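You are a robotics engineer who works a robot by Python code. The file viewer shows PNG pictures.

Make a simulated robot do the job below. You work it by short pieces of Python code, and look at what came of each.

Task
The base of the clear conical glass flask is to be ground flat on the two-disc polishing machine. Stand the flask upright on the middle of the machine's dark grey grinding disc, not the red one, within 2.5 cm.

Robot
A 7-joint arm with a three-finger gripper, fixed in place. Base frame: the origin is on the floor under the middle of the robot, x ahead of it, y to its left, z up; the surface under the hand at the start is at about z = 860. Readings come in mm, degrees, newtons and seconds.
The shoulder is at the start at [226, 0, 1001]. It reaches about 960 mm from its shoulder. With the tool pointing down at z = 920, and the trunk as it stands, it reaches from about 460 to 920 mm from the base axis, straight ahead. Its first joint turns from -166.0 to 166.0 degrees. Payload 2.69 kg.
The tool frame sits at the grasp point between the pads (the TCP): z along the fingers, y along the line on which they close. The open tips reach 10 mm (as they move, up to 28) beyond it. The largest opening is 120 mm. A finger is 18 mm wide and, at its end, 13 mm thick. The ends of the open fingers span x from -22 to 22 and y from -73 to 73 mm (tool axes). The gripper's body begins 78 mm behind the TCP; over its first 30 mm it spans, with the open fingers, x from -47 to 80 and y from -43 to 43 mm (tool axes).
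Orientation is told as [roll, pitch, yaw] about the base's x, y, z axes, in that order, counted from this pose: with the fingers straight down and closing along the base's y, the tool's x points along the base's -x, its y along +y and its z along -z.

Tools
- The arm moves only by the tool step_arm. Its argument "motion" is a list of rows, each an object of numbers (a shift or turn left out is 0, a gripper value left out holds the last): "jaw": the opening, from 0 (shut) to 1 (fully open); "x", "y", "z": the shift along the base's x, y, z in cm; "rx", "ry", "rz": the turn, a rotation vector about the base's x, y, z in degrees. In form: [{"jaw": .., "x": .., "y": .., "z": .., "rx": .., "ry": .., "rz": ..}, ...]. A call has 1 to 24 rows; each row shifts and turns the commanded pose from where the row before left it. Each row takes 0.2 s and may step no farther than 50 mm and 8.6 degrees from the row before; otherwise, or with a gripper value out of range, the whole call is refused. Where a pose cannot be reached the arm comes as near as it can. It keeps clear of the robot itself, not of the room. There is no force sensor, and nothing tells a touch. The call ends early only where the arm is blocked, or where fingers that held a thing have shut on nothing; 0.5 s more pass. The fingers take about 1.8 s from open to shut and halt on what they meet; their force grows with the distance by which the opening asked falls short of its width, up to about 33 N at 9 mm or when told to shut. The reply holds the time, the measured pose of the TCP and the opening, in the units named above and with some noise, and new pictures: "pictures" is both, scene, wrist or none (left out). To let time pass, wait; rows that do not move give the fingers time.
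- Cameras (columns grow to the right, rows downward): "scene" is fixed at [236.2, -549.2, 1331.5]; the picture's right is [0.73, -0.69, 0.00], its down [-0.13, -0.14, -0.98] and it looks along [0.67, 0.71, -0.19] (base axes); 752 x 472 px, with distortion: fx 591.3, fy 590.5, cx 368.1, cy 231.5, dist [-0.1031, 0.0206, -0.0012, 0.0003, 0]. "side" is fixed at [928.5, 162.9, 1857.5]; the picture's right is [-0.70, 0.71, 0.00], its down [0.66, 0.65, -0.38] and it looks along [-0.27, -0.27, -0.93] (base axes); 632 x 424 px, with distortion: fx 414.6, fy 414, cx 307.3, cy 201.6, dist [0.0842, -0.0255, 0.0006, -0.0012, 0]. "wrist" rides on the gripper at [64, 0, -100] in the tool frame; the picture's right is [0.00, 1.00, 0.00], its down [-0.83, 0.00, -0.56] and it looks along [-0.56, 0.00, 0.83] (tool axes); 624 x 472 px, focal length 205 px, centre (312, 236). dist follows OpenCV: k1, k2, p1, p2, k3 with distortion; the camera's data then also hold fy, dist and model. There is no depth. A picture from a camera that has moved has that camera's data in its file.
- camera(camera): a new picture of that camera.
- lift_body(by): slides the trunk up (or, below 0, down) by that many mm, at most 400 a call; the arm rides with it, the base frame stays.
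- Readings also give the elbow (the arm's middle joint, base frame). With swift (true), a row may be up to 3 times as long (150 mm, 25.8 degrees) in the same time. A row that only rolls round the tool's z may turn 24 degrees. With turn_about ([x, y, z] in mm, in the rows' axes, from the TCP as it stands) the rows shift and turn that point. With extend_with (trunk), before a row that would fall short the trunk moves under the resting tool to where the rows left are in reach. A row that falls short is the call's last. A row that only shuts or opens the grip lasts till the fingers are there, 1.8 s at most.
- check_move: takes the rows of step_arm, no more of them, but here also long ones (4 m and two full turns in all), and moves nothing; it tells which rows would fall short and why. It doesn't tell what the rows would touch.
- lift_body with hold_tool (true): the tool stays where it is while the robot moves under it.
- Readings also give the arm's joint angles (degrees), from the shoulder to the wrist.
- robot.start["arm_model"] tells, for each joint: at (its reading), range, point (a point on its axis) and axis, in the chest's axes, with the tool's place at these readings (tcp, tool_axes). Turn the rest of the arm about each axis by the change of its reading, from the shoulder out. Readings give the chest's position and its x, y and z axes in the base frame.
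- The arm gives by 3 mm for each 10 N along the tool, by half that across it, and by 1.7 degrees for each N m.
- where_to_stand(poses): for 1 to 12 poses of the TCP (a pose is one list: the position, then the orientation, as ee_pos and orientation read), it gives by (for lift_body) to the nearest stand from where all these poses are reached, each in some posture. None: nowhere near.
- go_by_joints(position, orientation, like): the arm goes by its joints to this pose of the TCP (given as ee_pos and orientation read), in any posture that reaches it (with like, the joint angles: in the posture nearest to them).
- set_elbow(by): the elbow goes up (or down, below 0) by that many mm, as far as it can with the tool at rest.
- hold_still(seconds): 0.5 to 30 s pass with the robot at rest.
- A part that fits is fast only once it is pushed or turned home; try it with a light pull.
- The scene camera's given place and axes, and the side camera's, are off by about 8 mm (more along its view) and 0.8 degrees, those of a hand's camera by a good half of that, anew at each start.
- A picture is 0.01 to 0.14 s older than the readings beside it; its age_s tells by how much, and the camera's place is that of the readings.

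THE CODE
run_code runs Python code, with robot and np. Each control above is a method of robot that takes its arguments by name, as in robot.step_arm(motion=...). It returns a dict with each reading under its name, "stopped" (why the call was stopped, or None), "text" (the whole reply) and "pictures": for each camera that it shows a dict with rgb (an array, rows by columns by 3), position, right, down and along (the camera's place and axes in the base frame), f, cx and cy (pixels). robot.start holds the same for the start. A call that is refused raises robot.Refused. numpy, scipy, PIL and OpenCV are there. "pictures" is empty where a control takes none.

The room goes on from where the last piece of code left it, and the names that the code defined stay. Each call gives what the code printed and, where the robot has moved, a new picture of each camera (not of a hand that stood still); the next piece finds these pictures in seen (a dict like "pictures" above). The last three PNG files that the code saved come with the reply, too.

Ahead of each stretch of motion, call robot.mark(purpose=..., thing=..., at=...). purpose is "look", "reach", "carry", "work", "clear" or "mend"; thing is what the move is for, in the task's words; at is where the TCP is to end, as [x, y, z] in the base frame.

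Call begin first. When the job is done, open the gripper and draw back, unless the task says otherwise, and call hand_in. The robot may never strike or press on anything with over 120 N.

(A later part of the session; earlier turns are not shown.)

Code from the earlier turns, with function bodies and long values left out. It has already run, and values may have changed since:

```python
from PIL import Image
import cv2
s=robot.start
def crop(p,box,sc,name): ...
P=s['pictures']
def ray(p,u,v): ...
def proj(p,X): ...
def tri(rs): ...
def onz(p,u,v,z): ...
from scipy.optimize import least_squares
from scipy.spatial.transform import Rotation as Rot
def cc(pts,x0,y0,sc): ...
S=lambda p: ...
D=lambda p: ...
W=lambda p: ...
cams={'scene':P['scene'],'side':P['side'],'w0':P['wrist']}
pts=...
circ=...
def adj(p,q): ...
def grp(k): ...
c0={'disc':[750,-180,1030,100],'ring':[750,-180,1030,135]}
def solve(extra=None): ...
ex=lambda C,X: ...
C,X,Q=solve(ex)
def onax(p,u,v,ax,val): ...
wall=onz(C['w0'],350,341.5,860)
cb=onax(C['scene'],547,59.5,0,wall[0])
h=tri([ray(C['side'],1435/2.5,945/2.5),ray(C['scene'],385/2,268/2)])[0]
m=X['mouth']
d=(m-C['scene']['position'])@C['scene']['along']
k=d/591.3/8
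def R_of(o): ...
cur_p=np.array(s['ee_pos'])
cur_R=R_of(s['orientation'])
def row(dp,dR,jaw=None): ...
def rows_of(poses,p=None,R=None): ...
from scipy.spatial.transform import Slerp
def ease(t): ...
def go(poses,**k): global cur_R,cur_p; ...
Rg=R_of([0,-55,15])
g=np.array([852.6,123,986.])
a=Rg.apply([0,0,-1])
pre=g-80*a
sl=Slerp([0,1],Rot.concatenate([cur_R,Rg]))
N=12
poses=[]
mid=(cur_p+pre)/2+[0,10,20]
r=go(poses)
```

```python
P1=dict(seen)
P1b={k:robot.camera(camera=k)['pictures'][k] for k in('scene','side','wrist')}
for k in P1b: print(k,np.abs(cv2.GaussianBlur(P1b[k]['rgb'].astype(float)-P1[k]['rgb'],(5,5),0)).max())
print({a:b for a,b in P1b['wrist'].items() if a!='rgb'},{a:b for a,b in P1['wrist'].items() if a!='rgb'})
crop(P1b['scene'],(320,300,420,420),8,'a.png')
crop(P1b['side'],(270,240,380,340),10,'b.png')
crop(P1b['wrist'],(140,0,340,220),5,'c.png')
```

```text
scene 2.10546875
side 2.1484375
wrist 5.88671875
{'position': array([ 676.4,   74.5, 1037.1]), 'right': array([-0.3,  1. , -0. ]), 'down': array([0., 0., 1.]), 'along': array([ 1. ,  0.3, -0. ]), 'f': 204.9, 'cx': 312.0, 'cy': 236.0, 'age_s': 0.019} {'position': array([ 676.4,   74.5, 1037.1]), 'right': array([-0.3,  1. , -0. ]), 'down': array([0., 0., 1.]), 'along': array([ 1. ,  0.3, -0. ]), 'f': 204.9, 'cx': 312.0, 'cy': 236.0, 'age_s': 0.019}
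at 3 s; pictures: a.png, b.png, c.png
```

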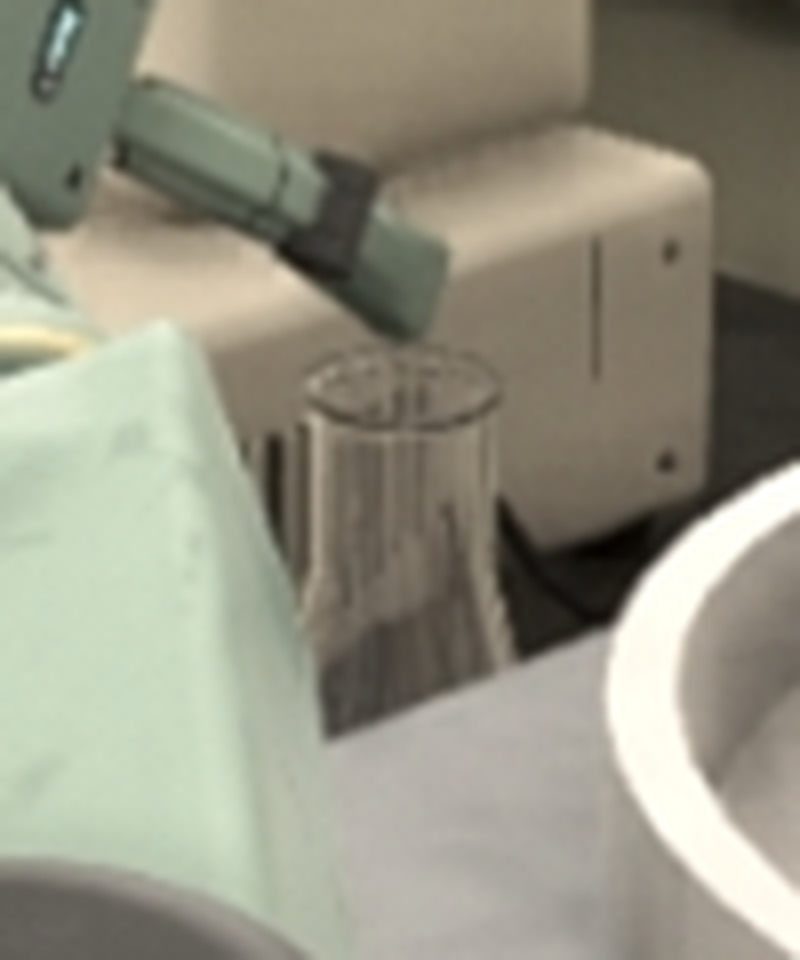

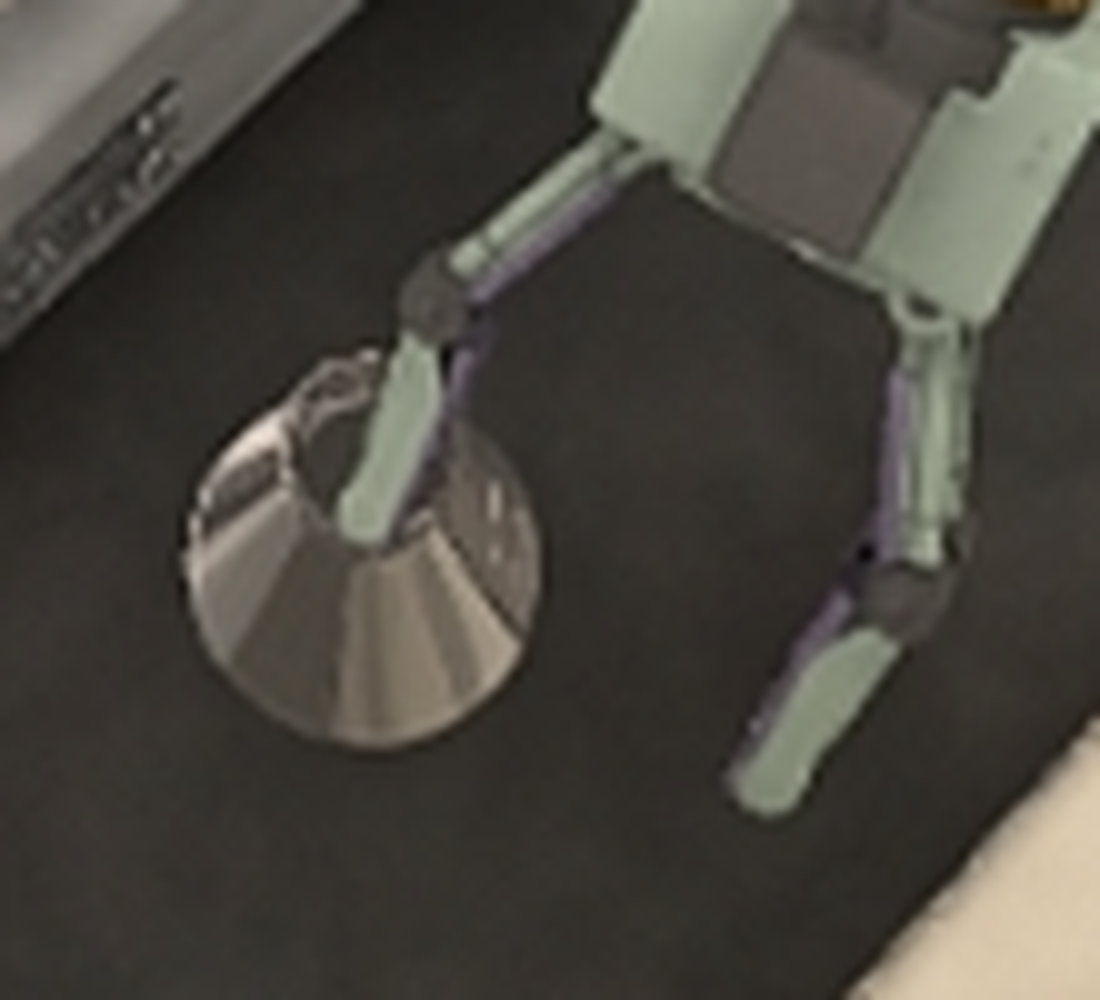

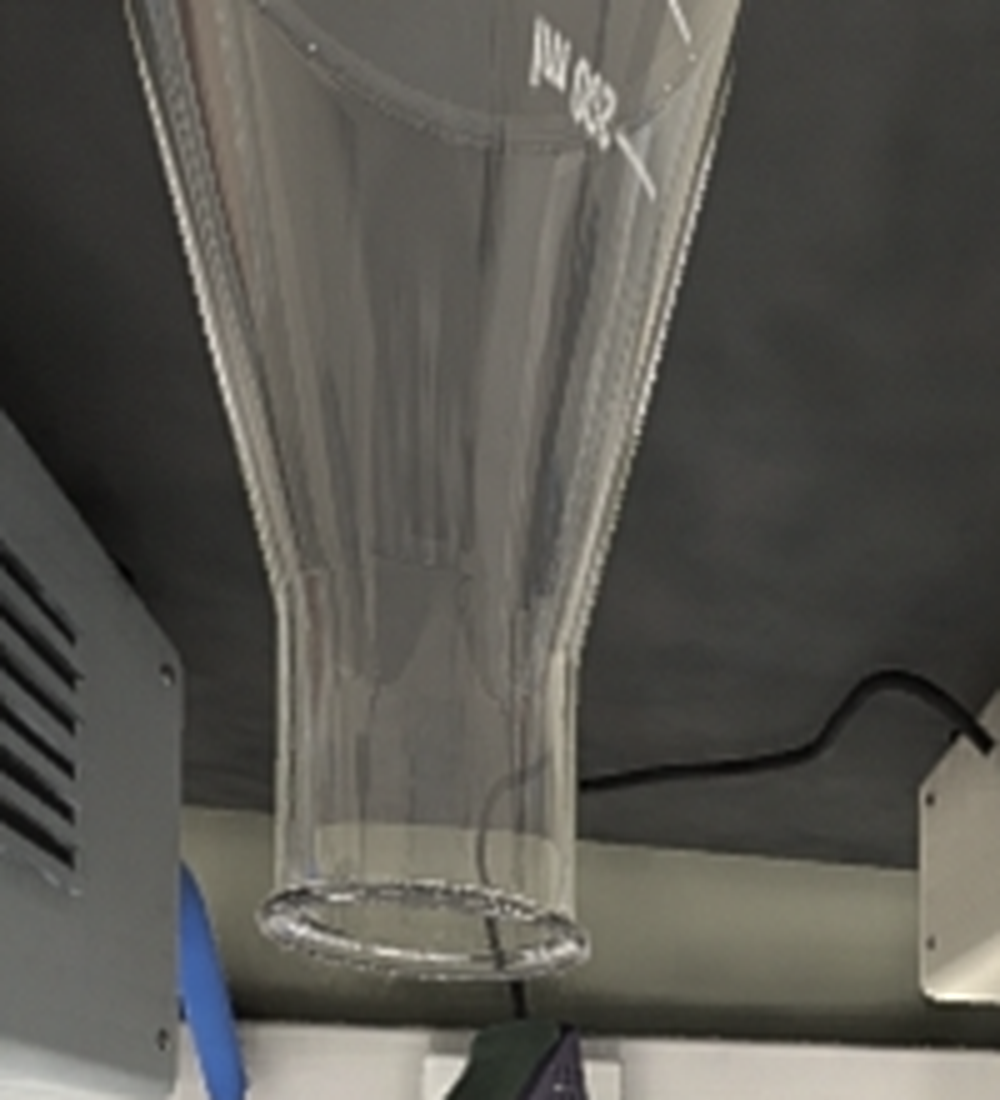

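```python
cams['w1']=P1b['wrist']
W1=lambda p:cc(p,140,0,5)
circ['lip2']={'w1':W1([[259,918],[285,890],[380,880],[480,887],[560,913],[590,945],[560,971],[480,977],[380,968],[295,947]]),
 'scene':cc([[303,390],[340,358],[405,346],[470,360],[503,392],[470,421],[405,431],[340,421]],320,300,8)}
c0['lip2']=[815,65,1001,18.5]
circ['base2']={'side':cc([[187,570],[215,665],[290,730],[375,748],[470,712],[530,635],[542,560],[510,460],[225,445]],270,240,10)}
c0['base2']=[815,65,862,42]
pts['screw1']={'scene':cc([671,250],320,300,8),'w1':W1([931,944])}
pts['screw2']={'scene':cc([666,461],320,300,8),'w1':W1([930,799]),'w0':cc([508,911],340,225,8)}
ex2=lambda C,X:ex(C,X)+[(X['base2'][0]-X['lip2'][0])/.5,(X['base2'][1]-X['lip2'][1])/.5,(X['base2'][2]-X['base'][2])/.5,(X['base2'][3]-X['base'][3])/.5,(X['lip2'][2]-X['mouth'][2])/.5]
C,X,Q=solve(ex2)
f=X['lip2']
def prof(p,uv,c):
    o,d=ray(p,*uv);t=((c[:2]-o[:2])@d[:2])/(d[:2]@d[:2]);q=o+t*d;return round(np.linalg.norm(q[:2]-c[:2]),1),round(q[2],1)
for uv in([276,860],[577,880],[275,605],[580,655],[127,0],[740,40],[259,918],[590,945]): print(uv,prof(C['w1'],W1(uv),f))
print('far base rim',[ (lambda q:(q,np.linalg.norm(q[:2]-f[:2])))(onz(C['w1'],*W1(uv),860)) for uv in([520,152],[400,125],[300,60])])
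```

```text
cost 113.41041161939187 187 [[-1.6 -0.2  7.7  0.5  0.1 -0.3]
 [-3.3 -1.1 -3.5 -0.3  0.5 -0.5]
 [ 0.2  1.8 -3.4  0.2 -0.2  0.5]]
mark_in [ 792.4 -262.8 1034.7] [2.2 3.1 1.9]
mark_out [ 792.  -293.2 1034.9] [2.2 3.3 1.9]
tap [ 851.8 -202.3 1123.1] [4.1 3.8 3. ]
tap_b1 [ 863.9 -204.4 1149. ] [4.1 3.9 3. ]
tap_b2 [ 967.6 -199.7 1142.8] [4.1 3.9 3.2]
mouth [ 854.5  122.4 1003.2] [2.5 2.6 1.9]
screw1 [1038.8  200.7  938.4] [6.9 3.9 2.8]
screw2 [1050.   209.6  879.4] [9.6 6.8 4.6]
disc [ 791.9 -202.4 1034.5   98.6] [2.  2.8 1.9 0.7]
ring [ 791.9 -202.6 1035.3  134.9] [2.  2.8 1.9 1. ]
base [854.6 122.6 860.2  41.8] [2.5 2.6 3.  0.6]
lip2 [ 811.3   55.4 1003.9   19.7] [2.3 2.3 1.8 0.4]
base2 [811.2  54.8 860.2  41.8] [2.4 2.3 3.  0.6]
[276, 860] (np.float64(17.1), np.float64(997.4))
[577, 880] (np.float64(17.6), np.float64(995.7))
[275, 605] (np.float64(17.4), np.float64(966.9))
[580, 655] (np.float64(18.0), np.float64(965.8))
[127, 0] (np.float64(32.1), np.float64(905.3))
[740, 40] (np.float64(39.2), np.float64(883.1))
[259, 918] (np.float64(18.8), np.float64(1004.6))
[590, 945] (np.float64(19.2), np.float64(1004.3))
far base rim [(array([851. ,  63.6, 860. ]), np.float64(40.5350324354378)), (array([851.5,  44.8, 860. ]), np.float64(41.54278687305871)), (array([845.1,  31.5, 860. ]), np.float64(41.391014516166365))]
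at 3 s; pictures: none, as the robot has not moved
```

```python
del pts['screw2']['w0']
circ['lip2']={'w1':W1([[270,918],[295,899],[380,890],[480,898],[552,921],[578,945],[555,963],[480,968],[380,959],[300,939]]),
 'scene':cc([[308,390],[342,362],[405,350],[468,364],[497,392],[468,418],[405,427],[342,418]],320,300,8)}
C,X,Q=solve(ex2);f=X['lip2']
for uv in([276,860],[577,880],[275,605],[580,655],[127,0],[740,40],[259,918],[590,945]): print(uv,prof(C['w1'],W1(uv),f))
print(Rg.inv().apply(f[:3]-np.array(r['ee_pos'])))
print(robot.check_move(motion=rows_of([([f[0],f[1],986],Rg)]))['text'])
```

```text
cost 39.76302599904366 185 [[ 1.1 -1.2  8.   0.4 -0.3 -0.4]
 [-2.1 -0.1 -2.2 -0.3  0.5 -0.9]
 [ 0.  -0.3 -4.1  0.1  0.1  0.2]]
mark_in [ 792.4 -261.  1034.4] [2.1 3.1 1.9]
mark_out [ 792.1 -291.4 1034.6] [2.1 3.2 1.9]
tap [ 851.3 -200.1 1122.8] [4.  3.8 3. ]
tap_b1 [ 863.5 -202.1 1148.6] [4.1 3.8 2.9]
tap_b2 [ 967.  -196.7 1142.4] [4.1 3.9 3.2]
mouth [ 851.7  124.3 1002.8] [2.4 2.5 1.8]
screw1 [1030.3  199.   939.4] [6.7 3.8 2.6]
screw2 [1030.2  199.   885.2] [7.  4.  3.3]
disc [ 791.3 -200.7 1034.2   98.5] [1.9 2.8 1.8 0.7]
ring [ 791.3 -200.8 1035.   134.8] [1.9 2.8 1.8 1. ]
base [851.7 124.5 861.1  41.8] [2.4 2.5 2.8 0.5]
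lip2 [ 808.1   56.  1003.3   17.6] [2.2 2.2 1.7 0.4]
base2 [808.2  55.6 861.1  41.9] [2.2 2.3 2.8 0.6]
[276, 860] (np.float64(16.9), np.float64(996.8))
[577, 880] (np.float64(17.2), np.float64(995.1))
[275, 605] (np.float64(17.2), np.float64(967.1))
[580, 655] (np.float64(17.5), np.float64(965.8))
[127, 0] (np.float64(31.7), np.float64(907.2))
[740, 40] (np.float64(37.8), np.float64(884.7))
[259, 918] (np.float64(18.5), np.float64(1003.8))
[590, 945] (np.float64(18.8), np.float64(1003.4))
[-23.  -52.4 -20.7]
every row is in reach
at 3 s; pictures: scene, wrist, side
```

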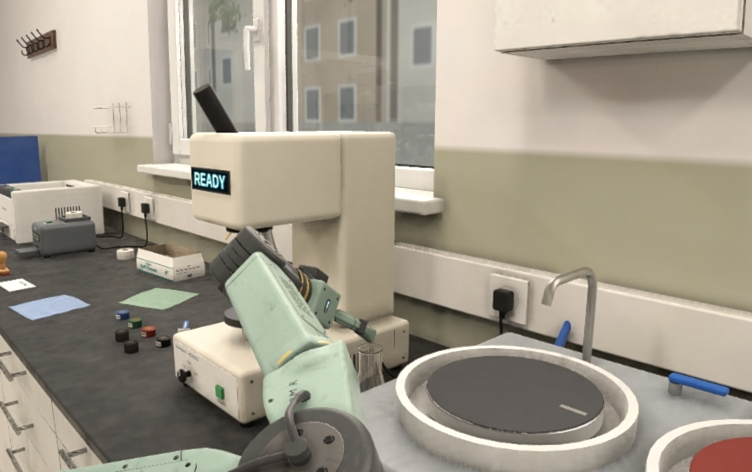

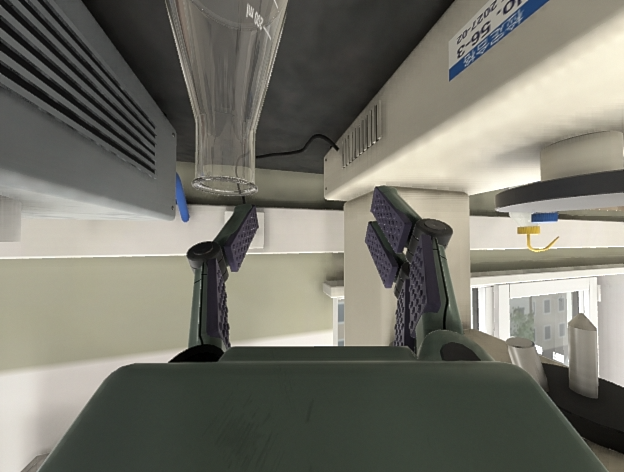

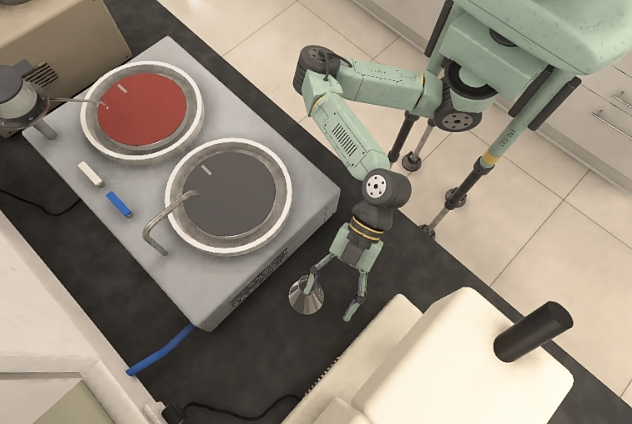

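```python
cur_p=np.array([790.6,105.9,1034.0])
g=np.array([808.1,56,987.5]);Rg2=R_of([0,-55,5])
def bez(cp,t):
    cp=[np.array(c,float) for c in cp]
    while len(cp)>1: cp=[(1-t)*u+t*v for u,v in zip(cp,cp[1:])]
    return cp[0]
cp=[cur_p,[794,70,1046],[797,54,1046],[802,55.5,1020],g]
sl=Slerp([0,1],Rot.concatenate([cur_R,Rg2]));N=9
poses=[(bez(cp,ease(i/N)),sl(min(1,ease(i/N)*1.2))) for i in range(1,N+1)]
print([q[0] for q in poses])
robot.mark(purpose='reach',thing='clear conical glass flask',at=[float(v) for v in g])
r=go(poses)
```

```text
[array([ 791.1,  101.1, 1035.6]), array([ 792.3,   89.7, 1038.8]), array([ 794.1,   76.5, 1040.8]), array([ 796.5,   65.6, 1038.4]), array([ 799.2,   59. , 1030.3]), array([ 802.3,   56.3, 1017.4]), array([ 805.1,   55.8, 1003.1]), array([807.3,  55.9, 991.9]), array([808.1,  56. , 987.5])]
time_s: 5.1
ee_pos: [807.8, 57.0, 986.5]
orientation: [0.2, -54.9, 5.3]
grip_width: 78.3
joint angles: [56.7, 99.2, -75.2, 122.0, -123.6, 72.3, -112.9]
elbow: [449.4, -276.1, 1067.1]
joints allow a turn about the tool's z of: [330.0, -70.0]
trunk travel left (down, up): [-578.0, 35.0]
chest position: [126.2, 1.4, 1000.2]
chest axes: [[1.0, 0.0, 0.0], [0.0, 1.0, 0.0], [0.0, 0.0, 1.0]] None
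at 5 s; pictures: scene, wrist, side
```

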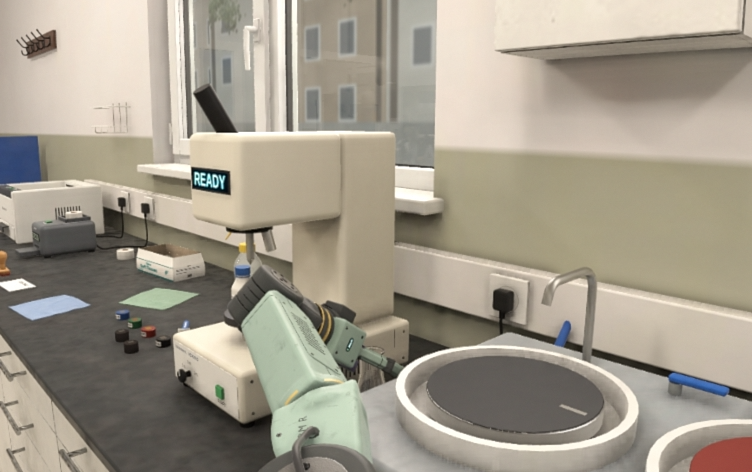

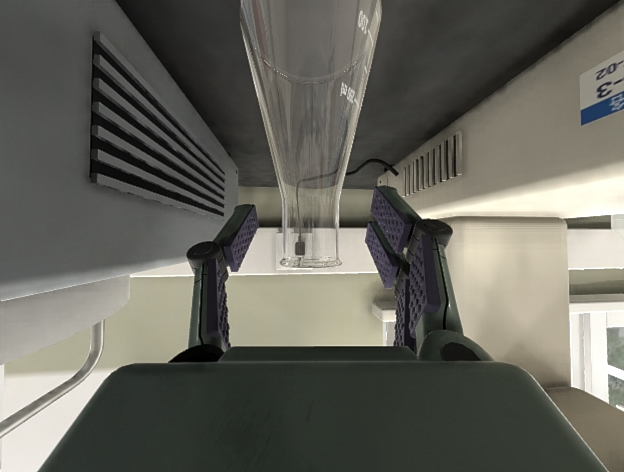

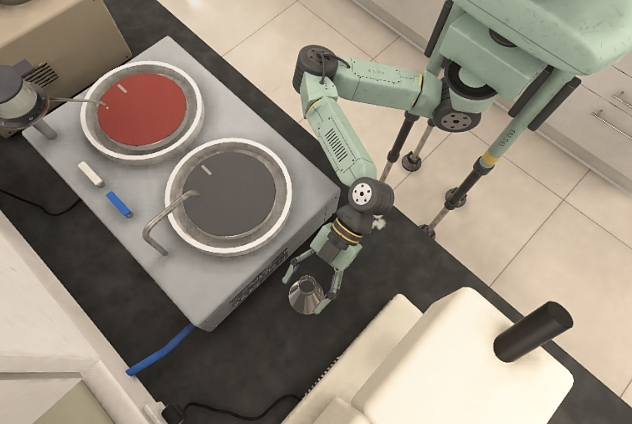

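```python
P2=dict(seen);r2=r
w=adj(P2['wrist'],Q[2])
def circle(c,R,z): t=np.linspace(0,2*np.pi,40);return np.stack([c[0]+R*np.cos(t),c[1]+R*np.sin(t),0*t+z],1)
def over(p,curves,box,sc,name):
    im=Image.fromarray(p['rgb']).crop(box); im=np.array(im.resize((im.width*sc,im.height*sc),Image.LANCZOS))
    for cv in curves:
        for u,v in proj(p,cv): cv2.circle(im,(int((u+.5-box[0])*sc),int((v+.5-box[1])*sc)),1,(255,60,0),-1)
    Image.fromarray(im).save(name)
fl=[circle(f,18.7,1003.3),circle(f,17,966.5),circle(f,41.8,861)]
over(w,fl,(200,0,430,300),4,'a.png')
over(adj(P2['side'],Q[1]),fl,(270,240,380,340),9,'b.png')
```

```text
at 5 s; pictures: a.png, b.png
```

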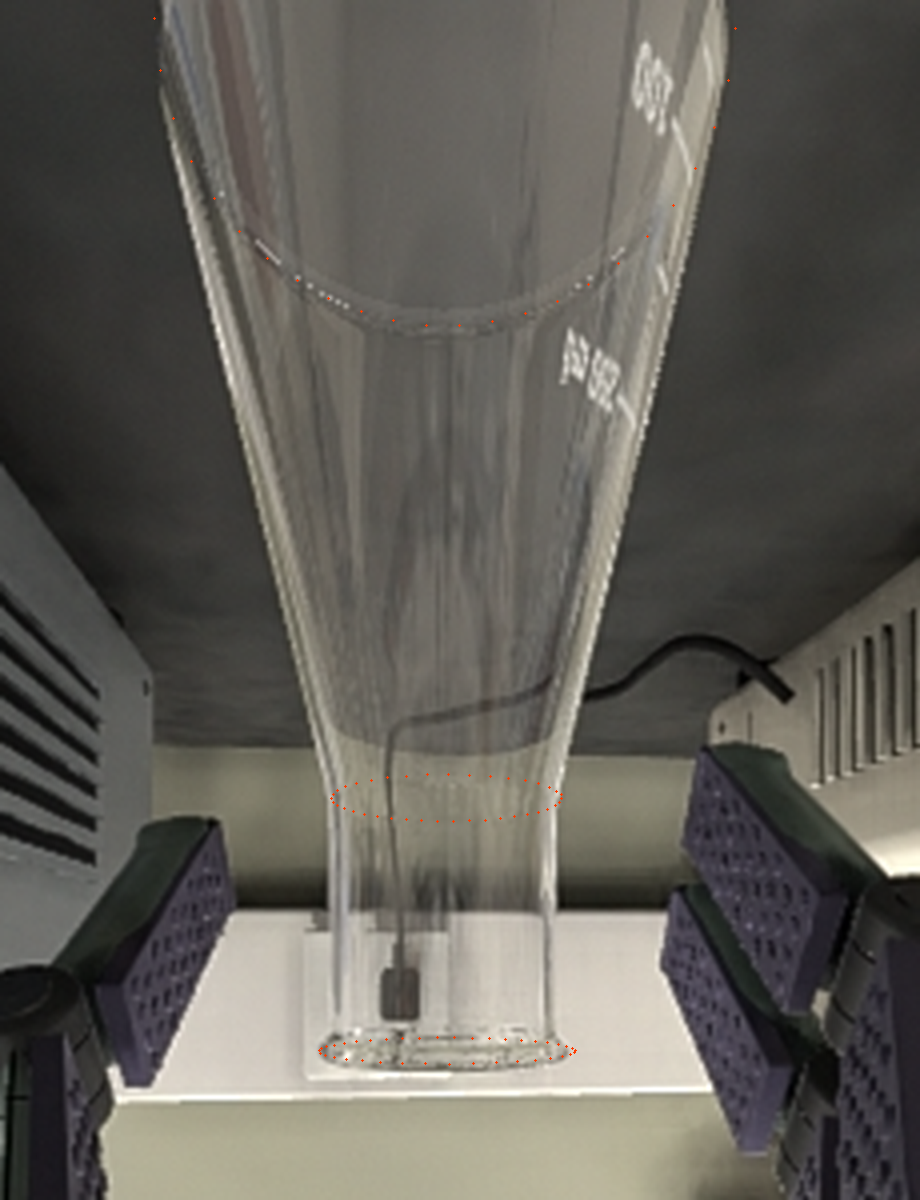

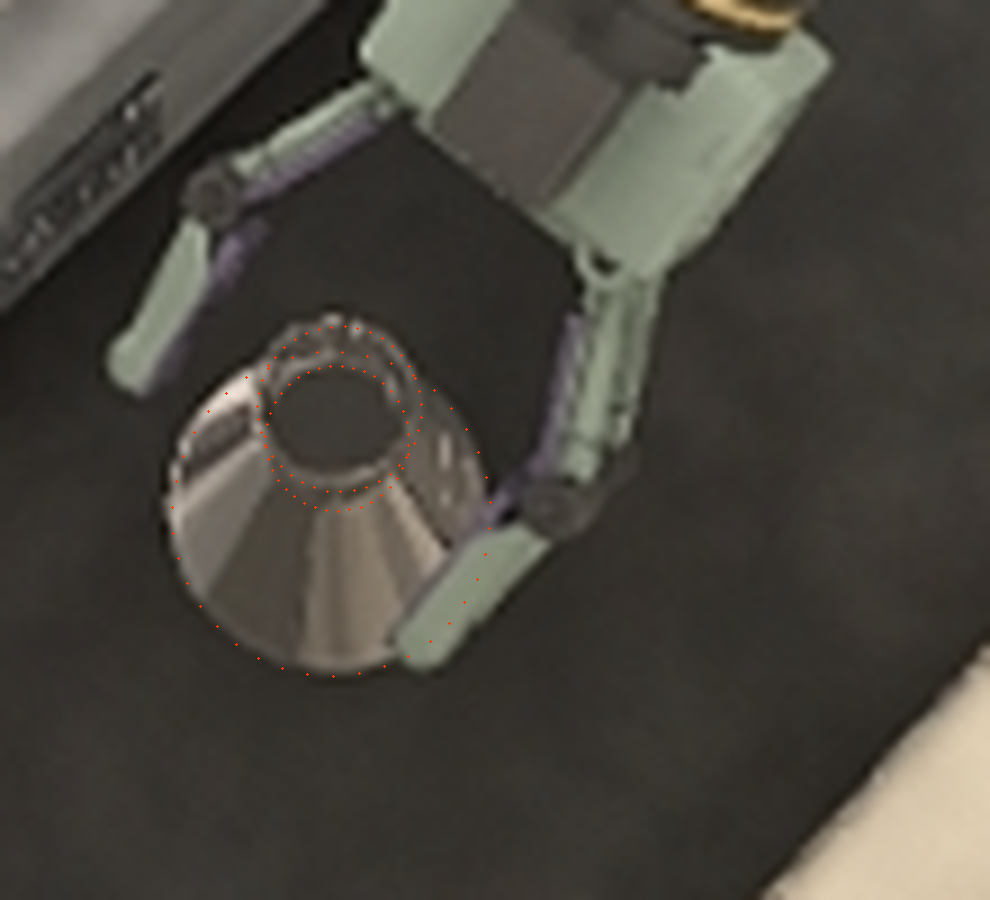

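```python
r=robot.step_arm(motion=[{'jaw':0.235}]);print(r['text'])
P3=None
wp=robot.camera(camera='wrist')['pictures']['wrist'];r3=r
over(adj(wp,Q[2]),fl,(200,0,430,300),4,'a.png')
over(adj(robot.camera(camera='side')['pictures']['side'],Q[1]),fl,(270,240,380,340),9,'b.png')
```

```text
time_s: 6.6
ee_pos: [807.9, 57.0, 986.1]
orientation: [0.4, -55.0, 4.5]
grip_width: 35.2
joint angles: [56.6, 99.2, -75.3, 122.0, -124.0, 72.6, -112.3]
elbow: [449.2, -277.8, 1066.7]
joints allow a turn about the tool's z of: [330.0, -70.0]
trunk travel left (down, up): [-578.0, 35.0]
chest position: [126.2, 1.4, 1000.2]
chest axes: [[1.0, 0.0, 0.0], [0.0, 1.0, 0.0], [0.0, 0.0, 1.0]]
at 7 s; pictures: scene, wrist, side, a.png, b.png
```

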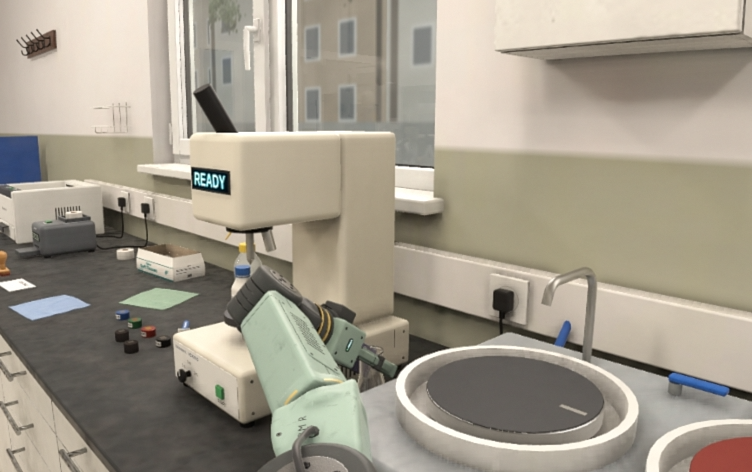

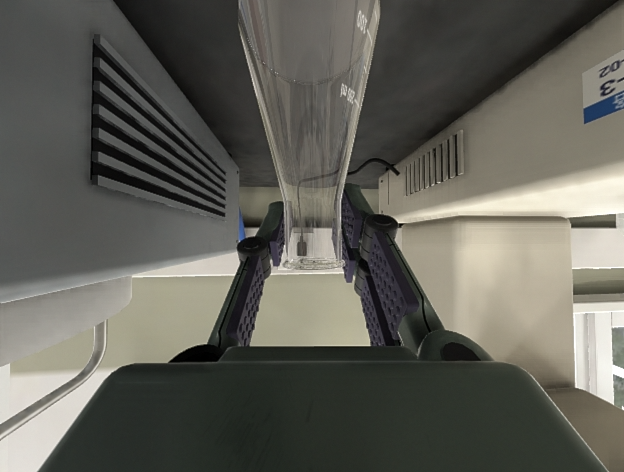

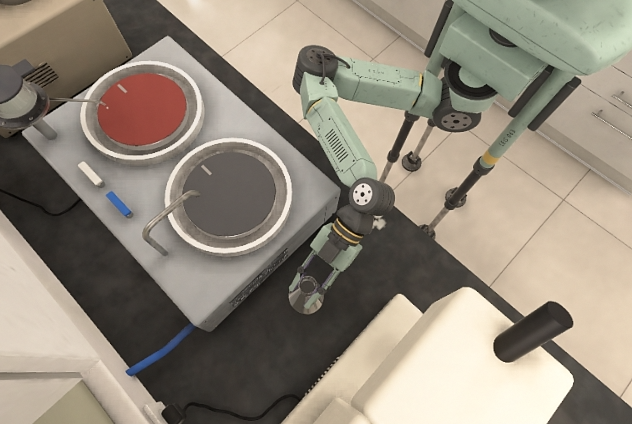

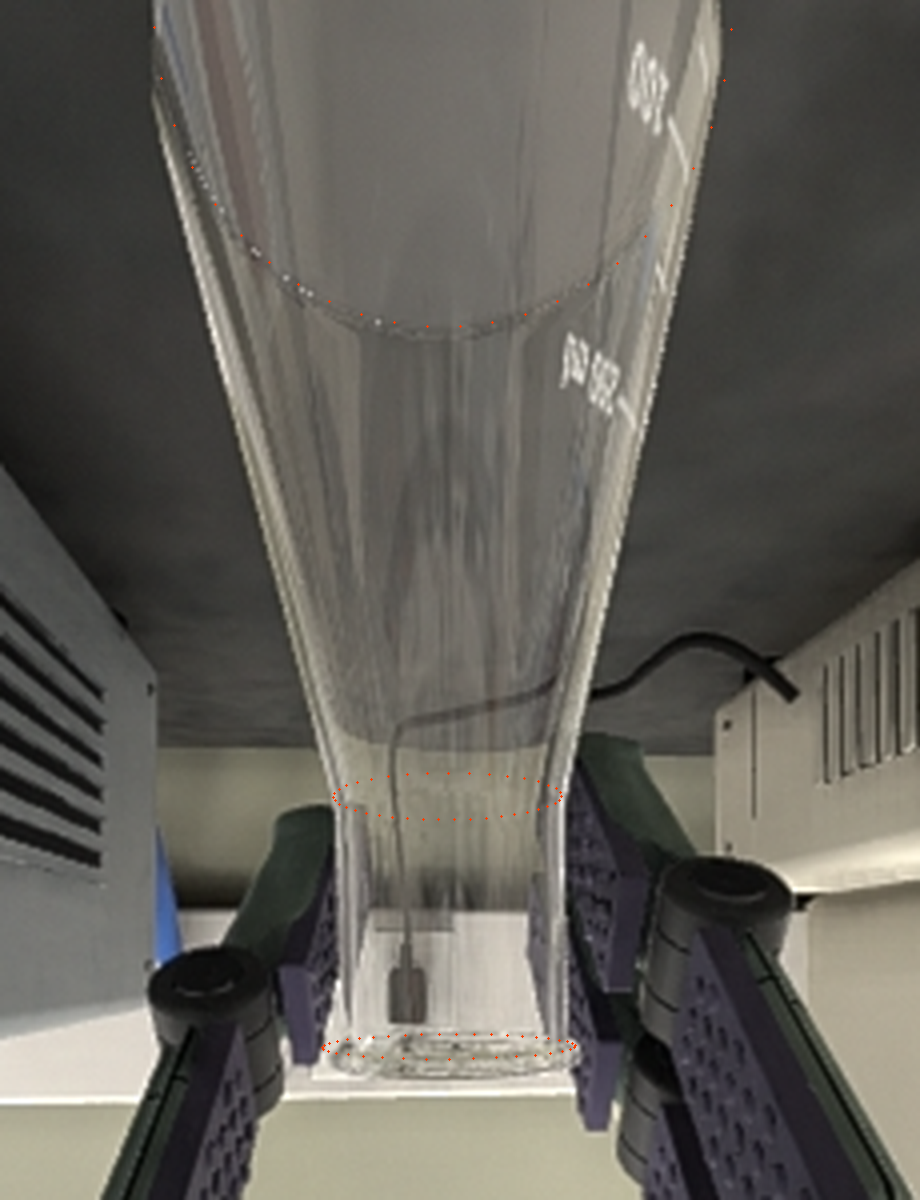

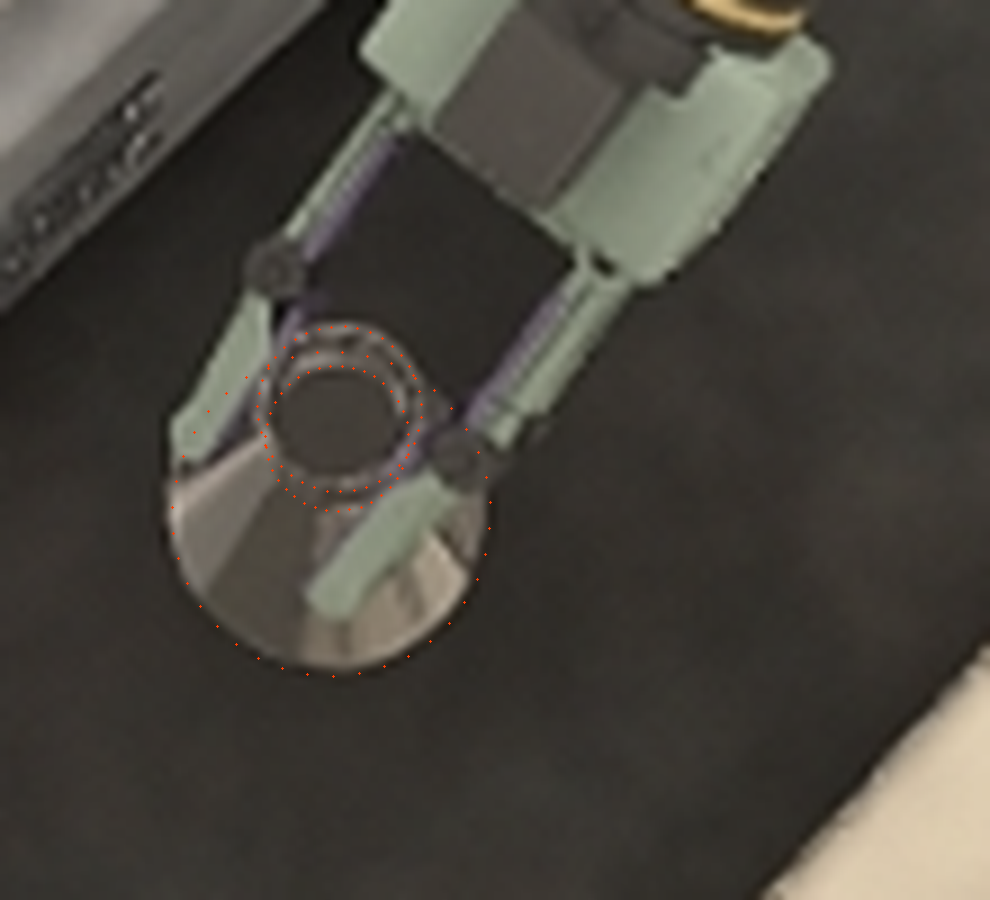

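```python
hov=np.array([790.5,-201.2,1183.]);Rp=R_of([0,-55,0])
cp=[cur_p,[808,58,1140],[795,80,1270],[775,-110,1205],[785,-201,1220],hov]
ts=np.linspace(0,1,400);pp=np.array([bez(cp,t) for t in ts]);L=np.r_[0,np.cumsum(np.linalg.norm(np.diff(pp,axis=0),axis=1))]
N=18;sl=Slerp([0,1],Rot.concatenate([cur_R,Rp]))
poses=[(bez(cp,np.interp(ease(i/N)*L[-1],L,ts)),sl(ease(i/N))) for i in range(1,N+1)]
cl=min(p[2]-128-1036 for p in pp if -160<p[1]<0);print('clearance over rim',cl,L[-1])
assert cl>25
robot.mark(purpose='carry',thing='clear conical glass flask',at=[791.3,-200.7,1160.5])
r=go(poses)
```

```text
clearance over rim 33.45339962144476 445.25022203089594
time_s: 10.5
ee_pos: [790.0, -201.2, 1182.4]
orientation: [0.3, -55.0, 0.1]
grip_width: 35.2
joint angles: [74.3, 100.5, -49.6, 97.4, -97.9, 78.7, -153.5]
elbow: [346.8, -329.8, 1087.2]
joints allow a turn about the tool's z of: [340.0, -20.0]
trunk travel left (down, up): [-578.0, 35.0]
chest position: [126.8, -0.8, 1001.0]
chest axes: [[1.0, 0.0, -0.0001], [0.0, 1.0, 0.0001], [0.0001, -0.0001, 1.0]] None
at 11 s; pictures: scene, wrist, side
```

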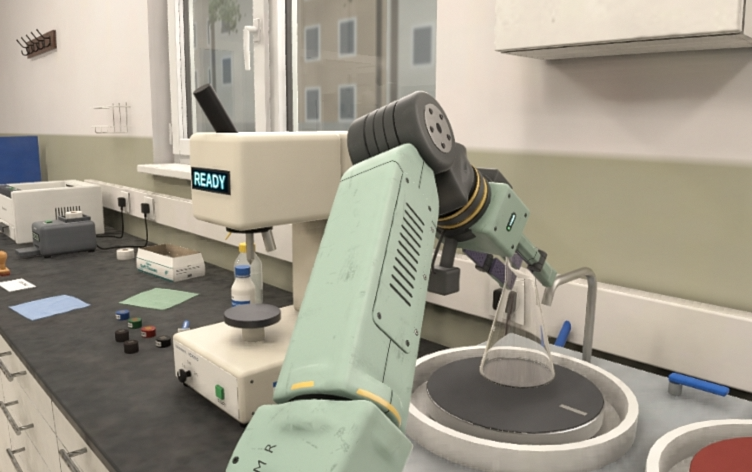

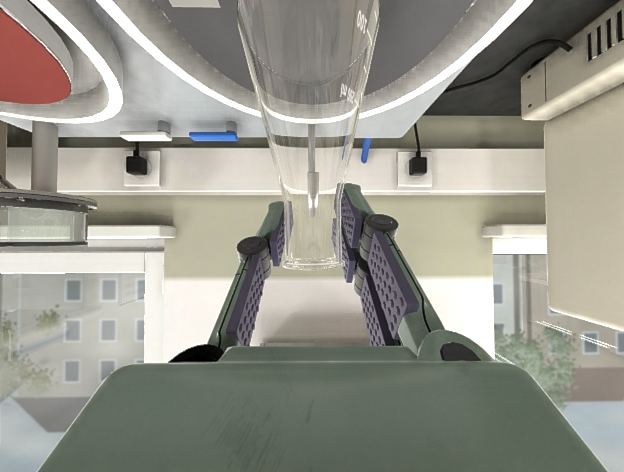

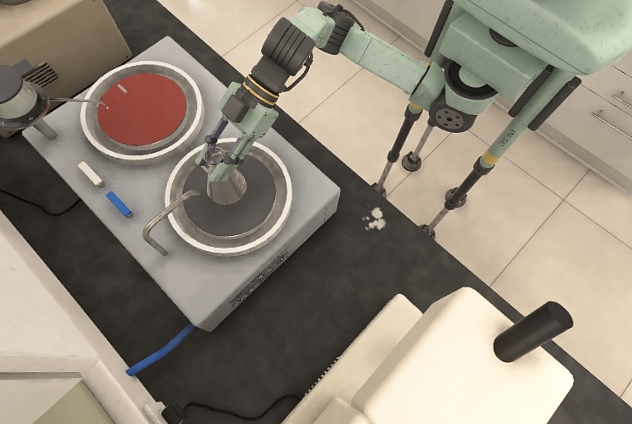

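```python
P4=dict(seen);r4=r
e=np.array(r['ee_pos']);fb=[e[0],e[1]-1]
dd=X['disc']
cur=[circle(fb,41.8,e[2]-125),circle(dd,dd[3],dd[2]),circle(dd,X['ring'][3],X['ring'][2])]
over(adj(P4['scene'],Q[0]),cur,(455,300,585,420),9,'a.png')
over(adj(P4['side'],Q[1]),cur,(175,130,285,245),9,'b.png')
over(adj(P4['wrist'],Q[2]),cur,(90,0,550,280),3,'c.png')
```

```text
at 11 s; pictures: a.png, b.png, c.png
```

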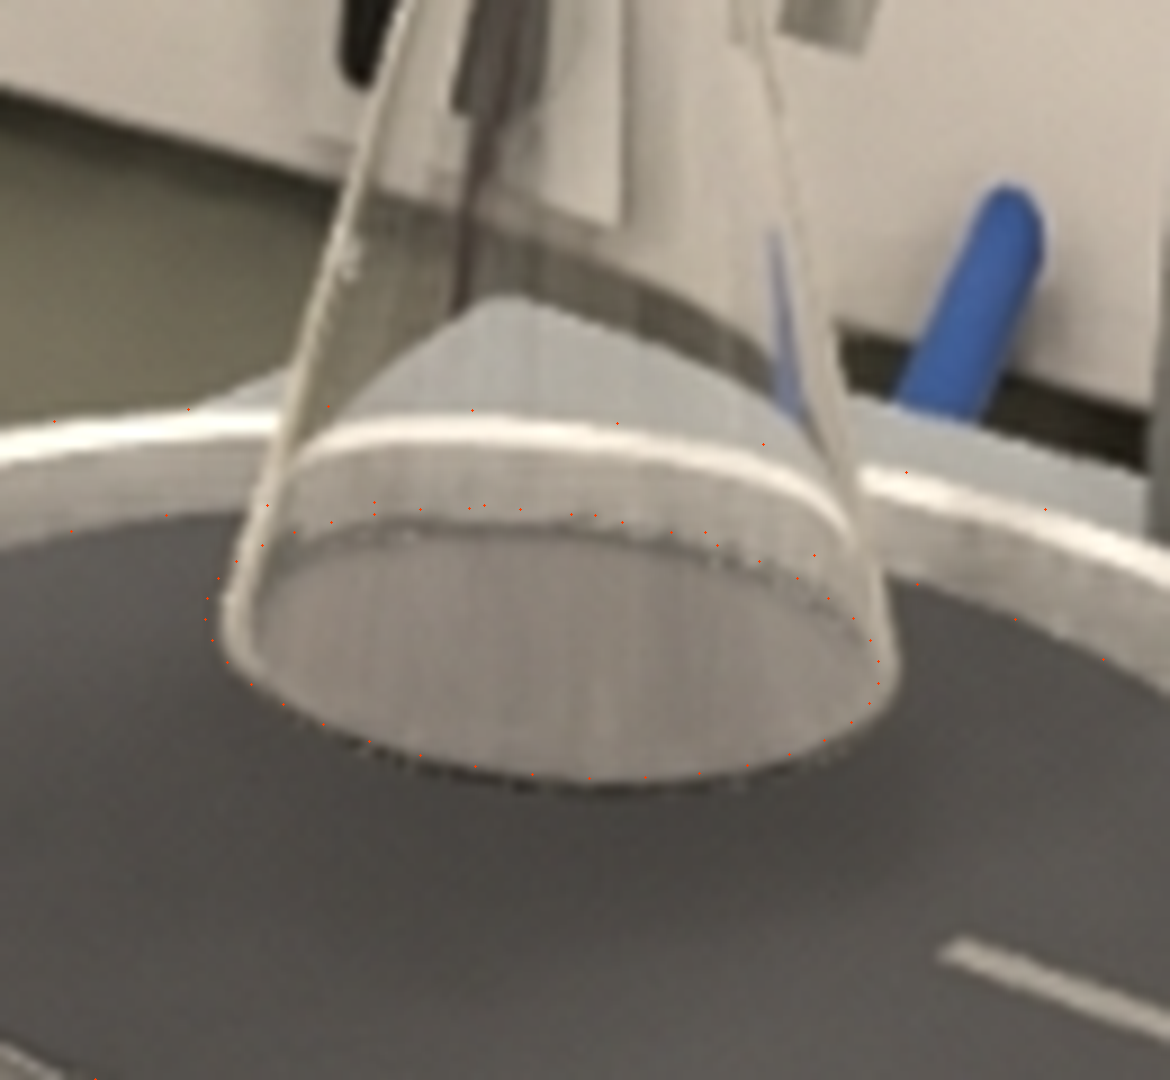

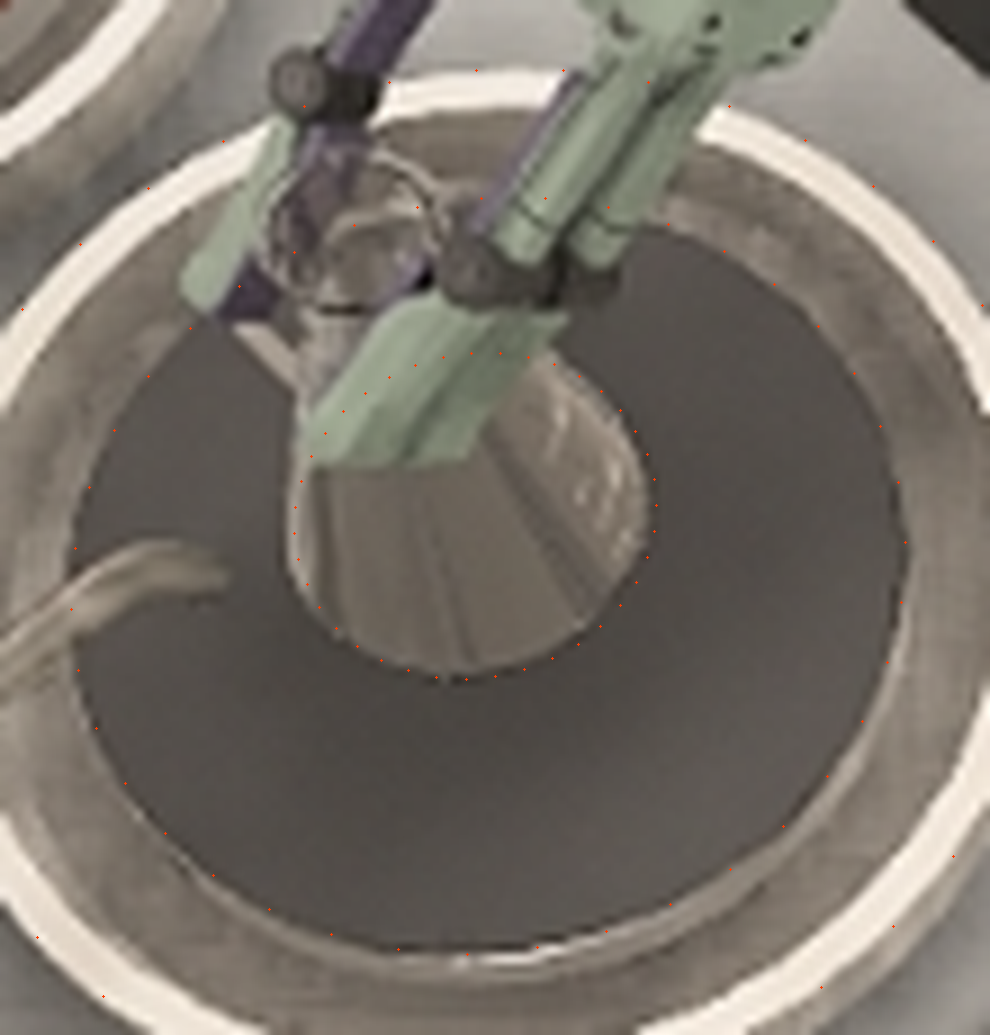

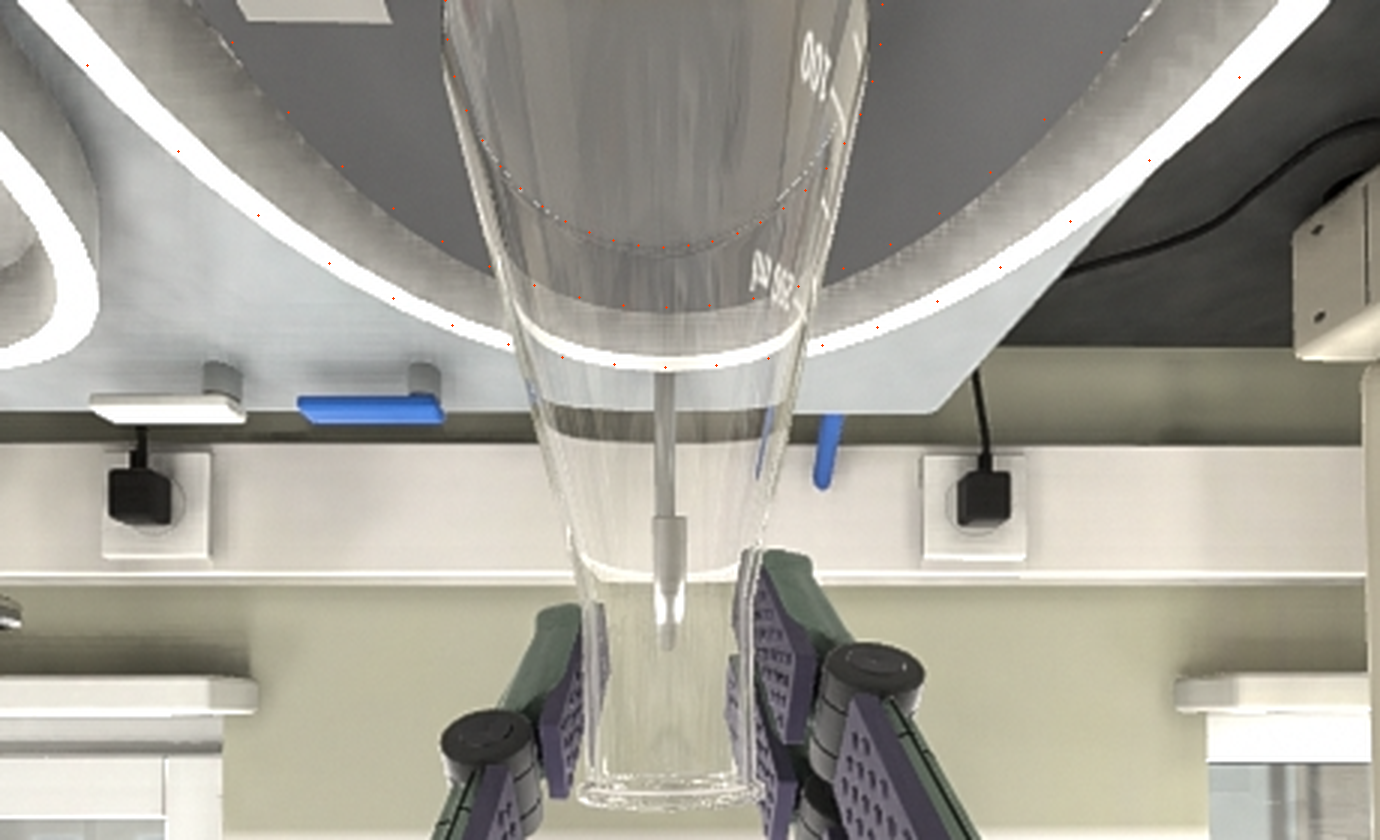

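```python
cams['w4']=P4['wrist'];W4=lambda p:cc(p,90,0,3)
circ['ring']['w4']=W4([[18,0],[175,158],[330,268],[490,341],[850,341],[1000,272],[1150,166],[1331,0]])
circ['disc']['w4']=W4([[228,40],[287,118],[390,214],[480,267],[845,272],[990,178],[1135,25]])
circ['base3']={'scene':cc([[220,630],[255,690],[360,748],[480,780],[600,792],[740,785],[850,740],[901,670]],455,300,9),
 'side':cc([[286,520],[305,595],[370,657],[460,676],[550,652],[620,595],[650,505],[615,410]],175,130,9)}
c0['base3']=[790,-203,1057,42]
C,X,Q=solve(lambda C,X:ex2(C,X)+[(X['base3'][3]-X['base'][3])/.5])
gap=X['base3'][2]-X['disc'][2];print(gap, e[2]-986.1-(X['disc'][2]-860))
```

```text
cost 47.88684446225145 217 [[ 0.7 -1.6  4.9  0.3 -0.4 -0.5]
 [-1.4 -0.3 -2.6 -0.2  0.5 -1. ]
 [-0.8 -2.9 -4.8  0.1  0.1  0.1]]
mark_in [ 790.6 -262.2 1033.8] [1.8 2.3 1.6]
mark_out [ 790.5 -292.6 1034. ] [1.8 2.3 1.6]
tap [ 849.7 -200.8 1122.2] [3.8 3.4 2.9]
tap_b1 [ 861.9 -202.8 1148.1] [3.9 3.4 2.8]
tap_b2 [ 965.6 -197.3 1141.9] [3.8 3.4 3.1]
mouth [ 849.7  123.9 1000.9] [2.  2.5 1.4]
screw1 [1025.3  196.2  938.5] [5.8 3.5 2.3]
screw2 [1025.1  195.9  884.7] [6.1 3.6 2.8]
disc [ 789.5 -201.6 1033.6   98.8] [1.6 2.2 1.6 0.4]
ring [ 789.5 -201.8 1034.4  135.1] [1.6 2.2 1.6 0.6]
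base [849.7 124.  859.6  42. ] [2.1 2.5 2.6 0.4]
lip2 [ 805.8   55.2 1001.4   17.4] [1.9 2.1 1.3 0.3]
base2 [805.8  54.8 859.6  42. ] [1.9 2.2 2.7 0.5]
base3 [ 788.7 -205.3 1055.7   42.1] [1.8 2.3 1.6 0.4]
22.116767660080086 22.710123082421774
at 11 s; pictures: none, as the robot has not moved
```

```python
tgt=cur_p+[0.6,1.2,-22.6];Rt=Rot.from_rotvec([1.0,0,0],degrees=True)*cur_R
sl=Slerp([0,1],Rot.concatenate([cur_R,Rt]));p0=cur_p.copy()
robot.mark(purpose='carry',thing='clear conical glass flask',at=[float(v) for v in tgt])
r=go([(p0+(tgt-p0)*t,sl(t)) for t in(.2,.5,.75,.9,.97,1)],pictures='both')
P5=r['pictures']
dd=X['disc'];cur=[circle(dd,42,dd[2]),circle(dd,dd[3],dd[2])]
over(adj(P5['scene'],Q[0]),cur,(455,300,585,420),9,'a.png')
over(adj(P5['wrist'],Q[2]),cur,(90,0,550,280),3,'c.png')
```

```text
time_s: 11.9
ee_pos: [789.5, -200.5, 1163.9]
orientation: [1.8, -55.3, -1.1]
grip_width: 35.2
joint angles: [74.7, 97.8, -50.1, 100.3, -99.6, 78.1, -152.0]
elbow: [346.7, -334.7, 1073.2]
joints allow a turn about the tool's z of: [340.0, -20.0]
trunk travel left (down, up): [-578.0, 35.0]
chest position: [125.7, -0.9, 1001.5]
chest axes: [[1.0, 0.0, 0.0007], [0.0, 1.0, -0.0001], [-0.0007, 0.0001, 1.0]] None
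at 12 s; pictures: scene, wrist, side, a.png, c.png
```

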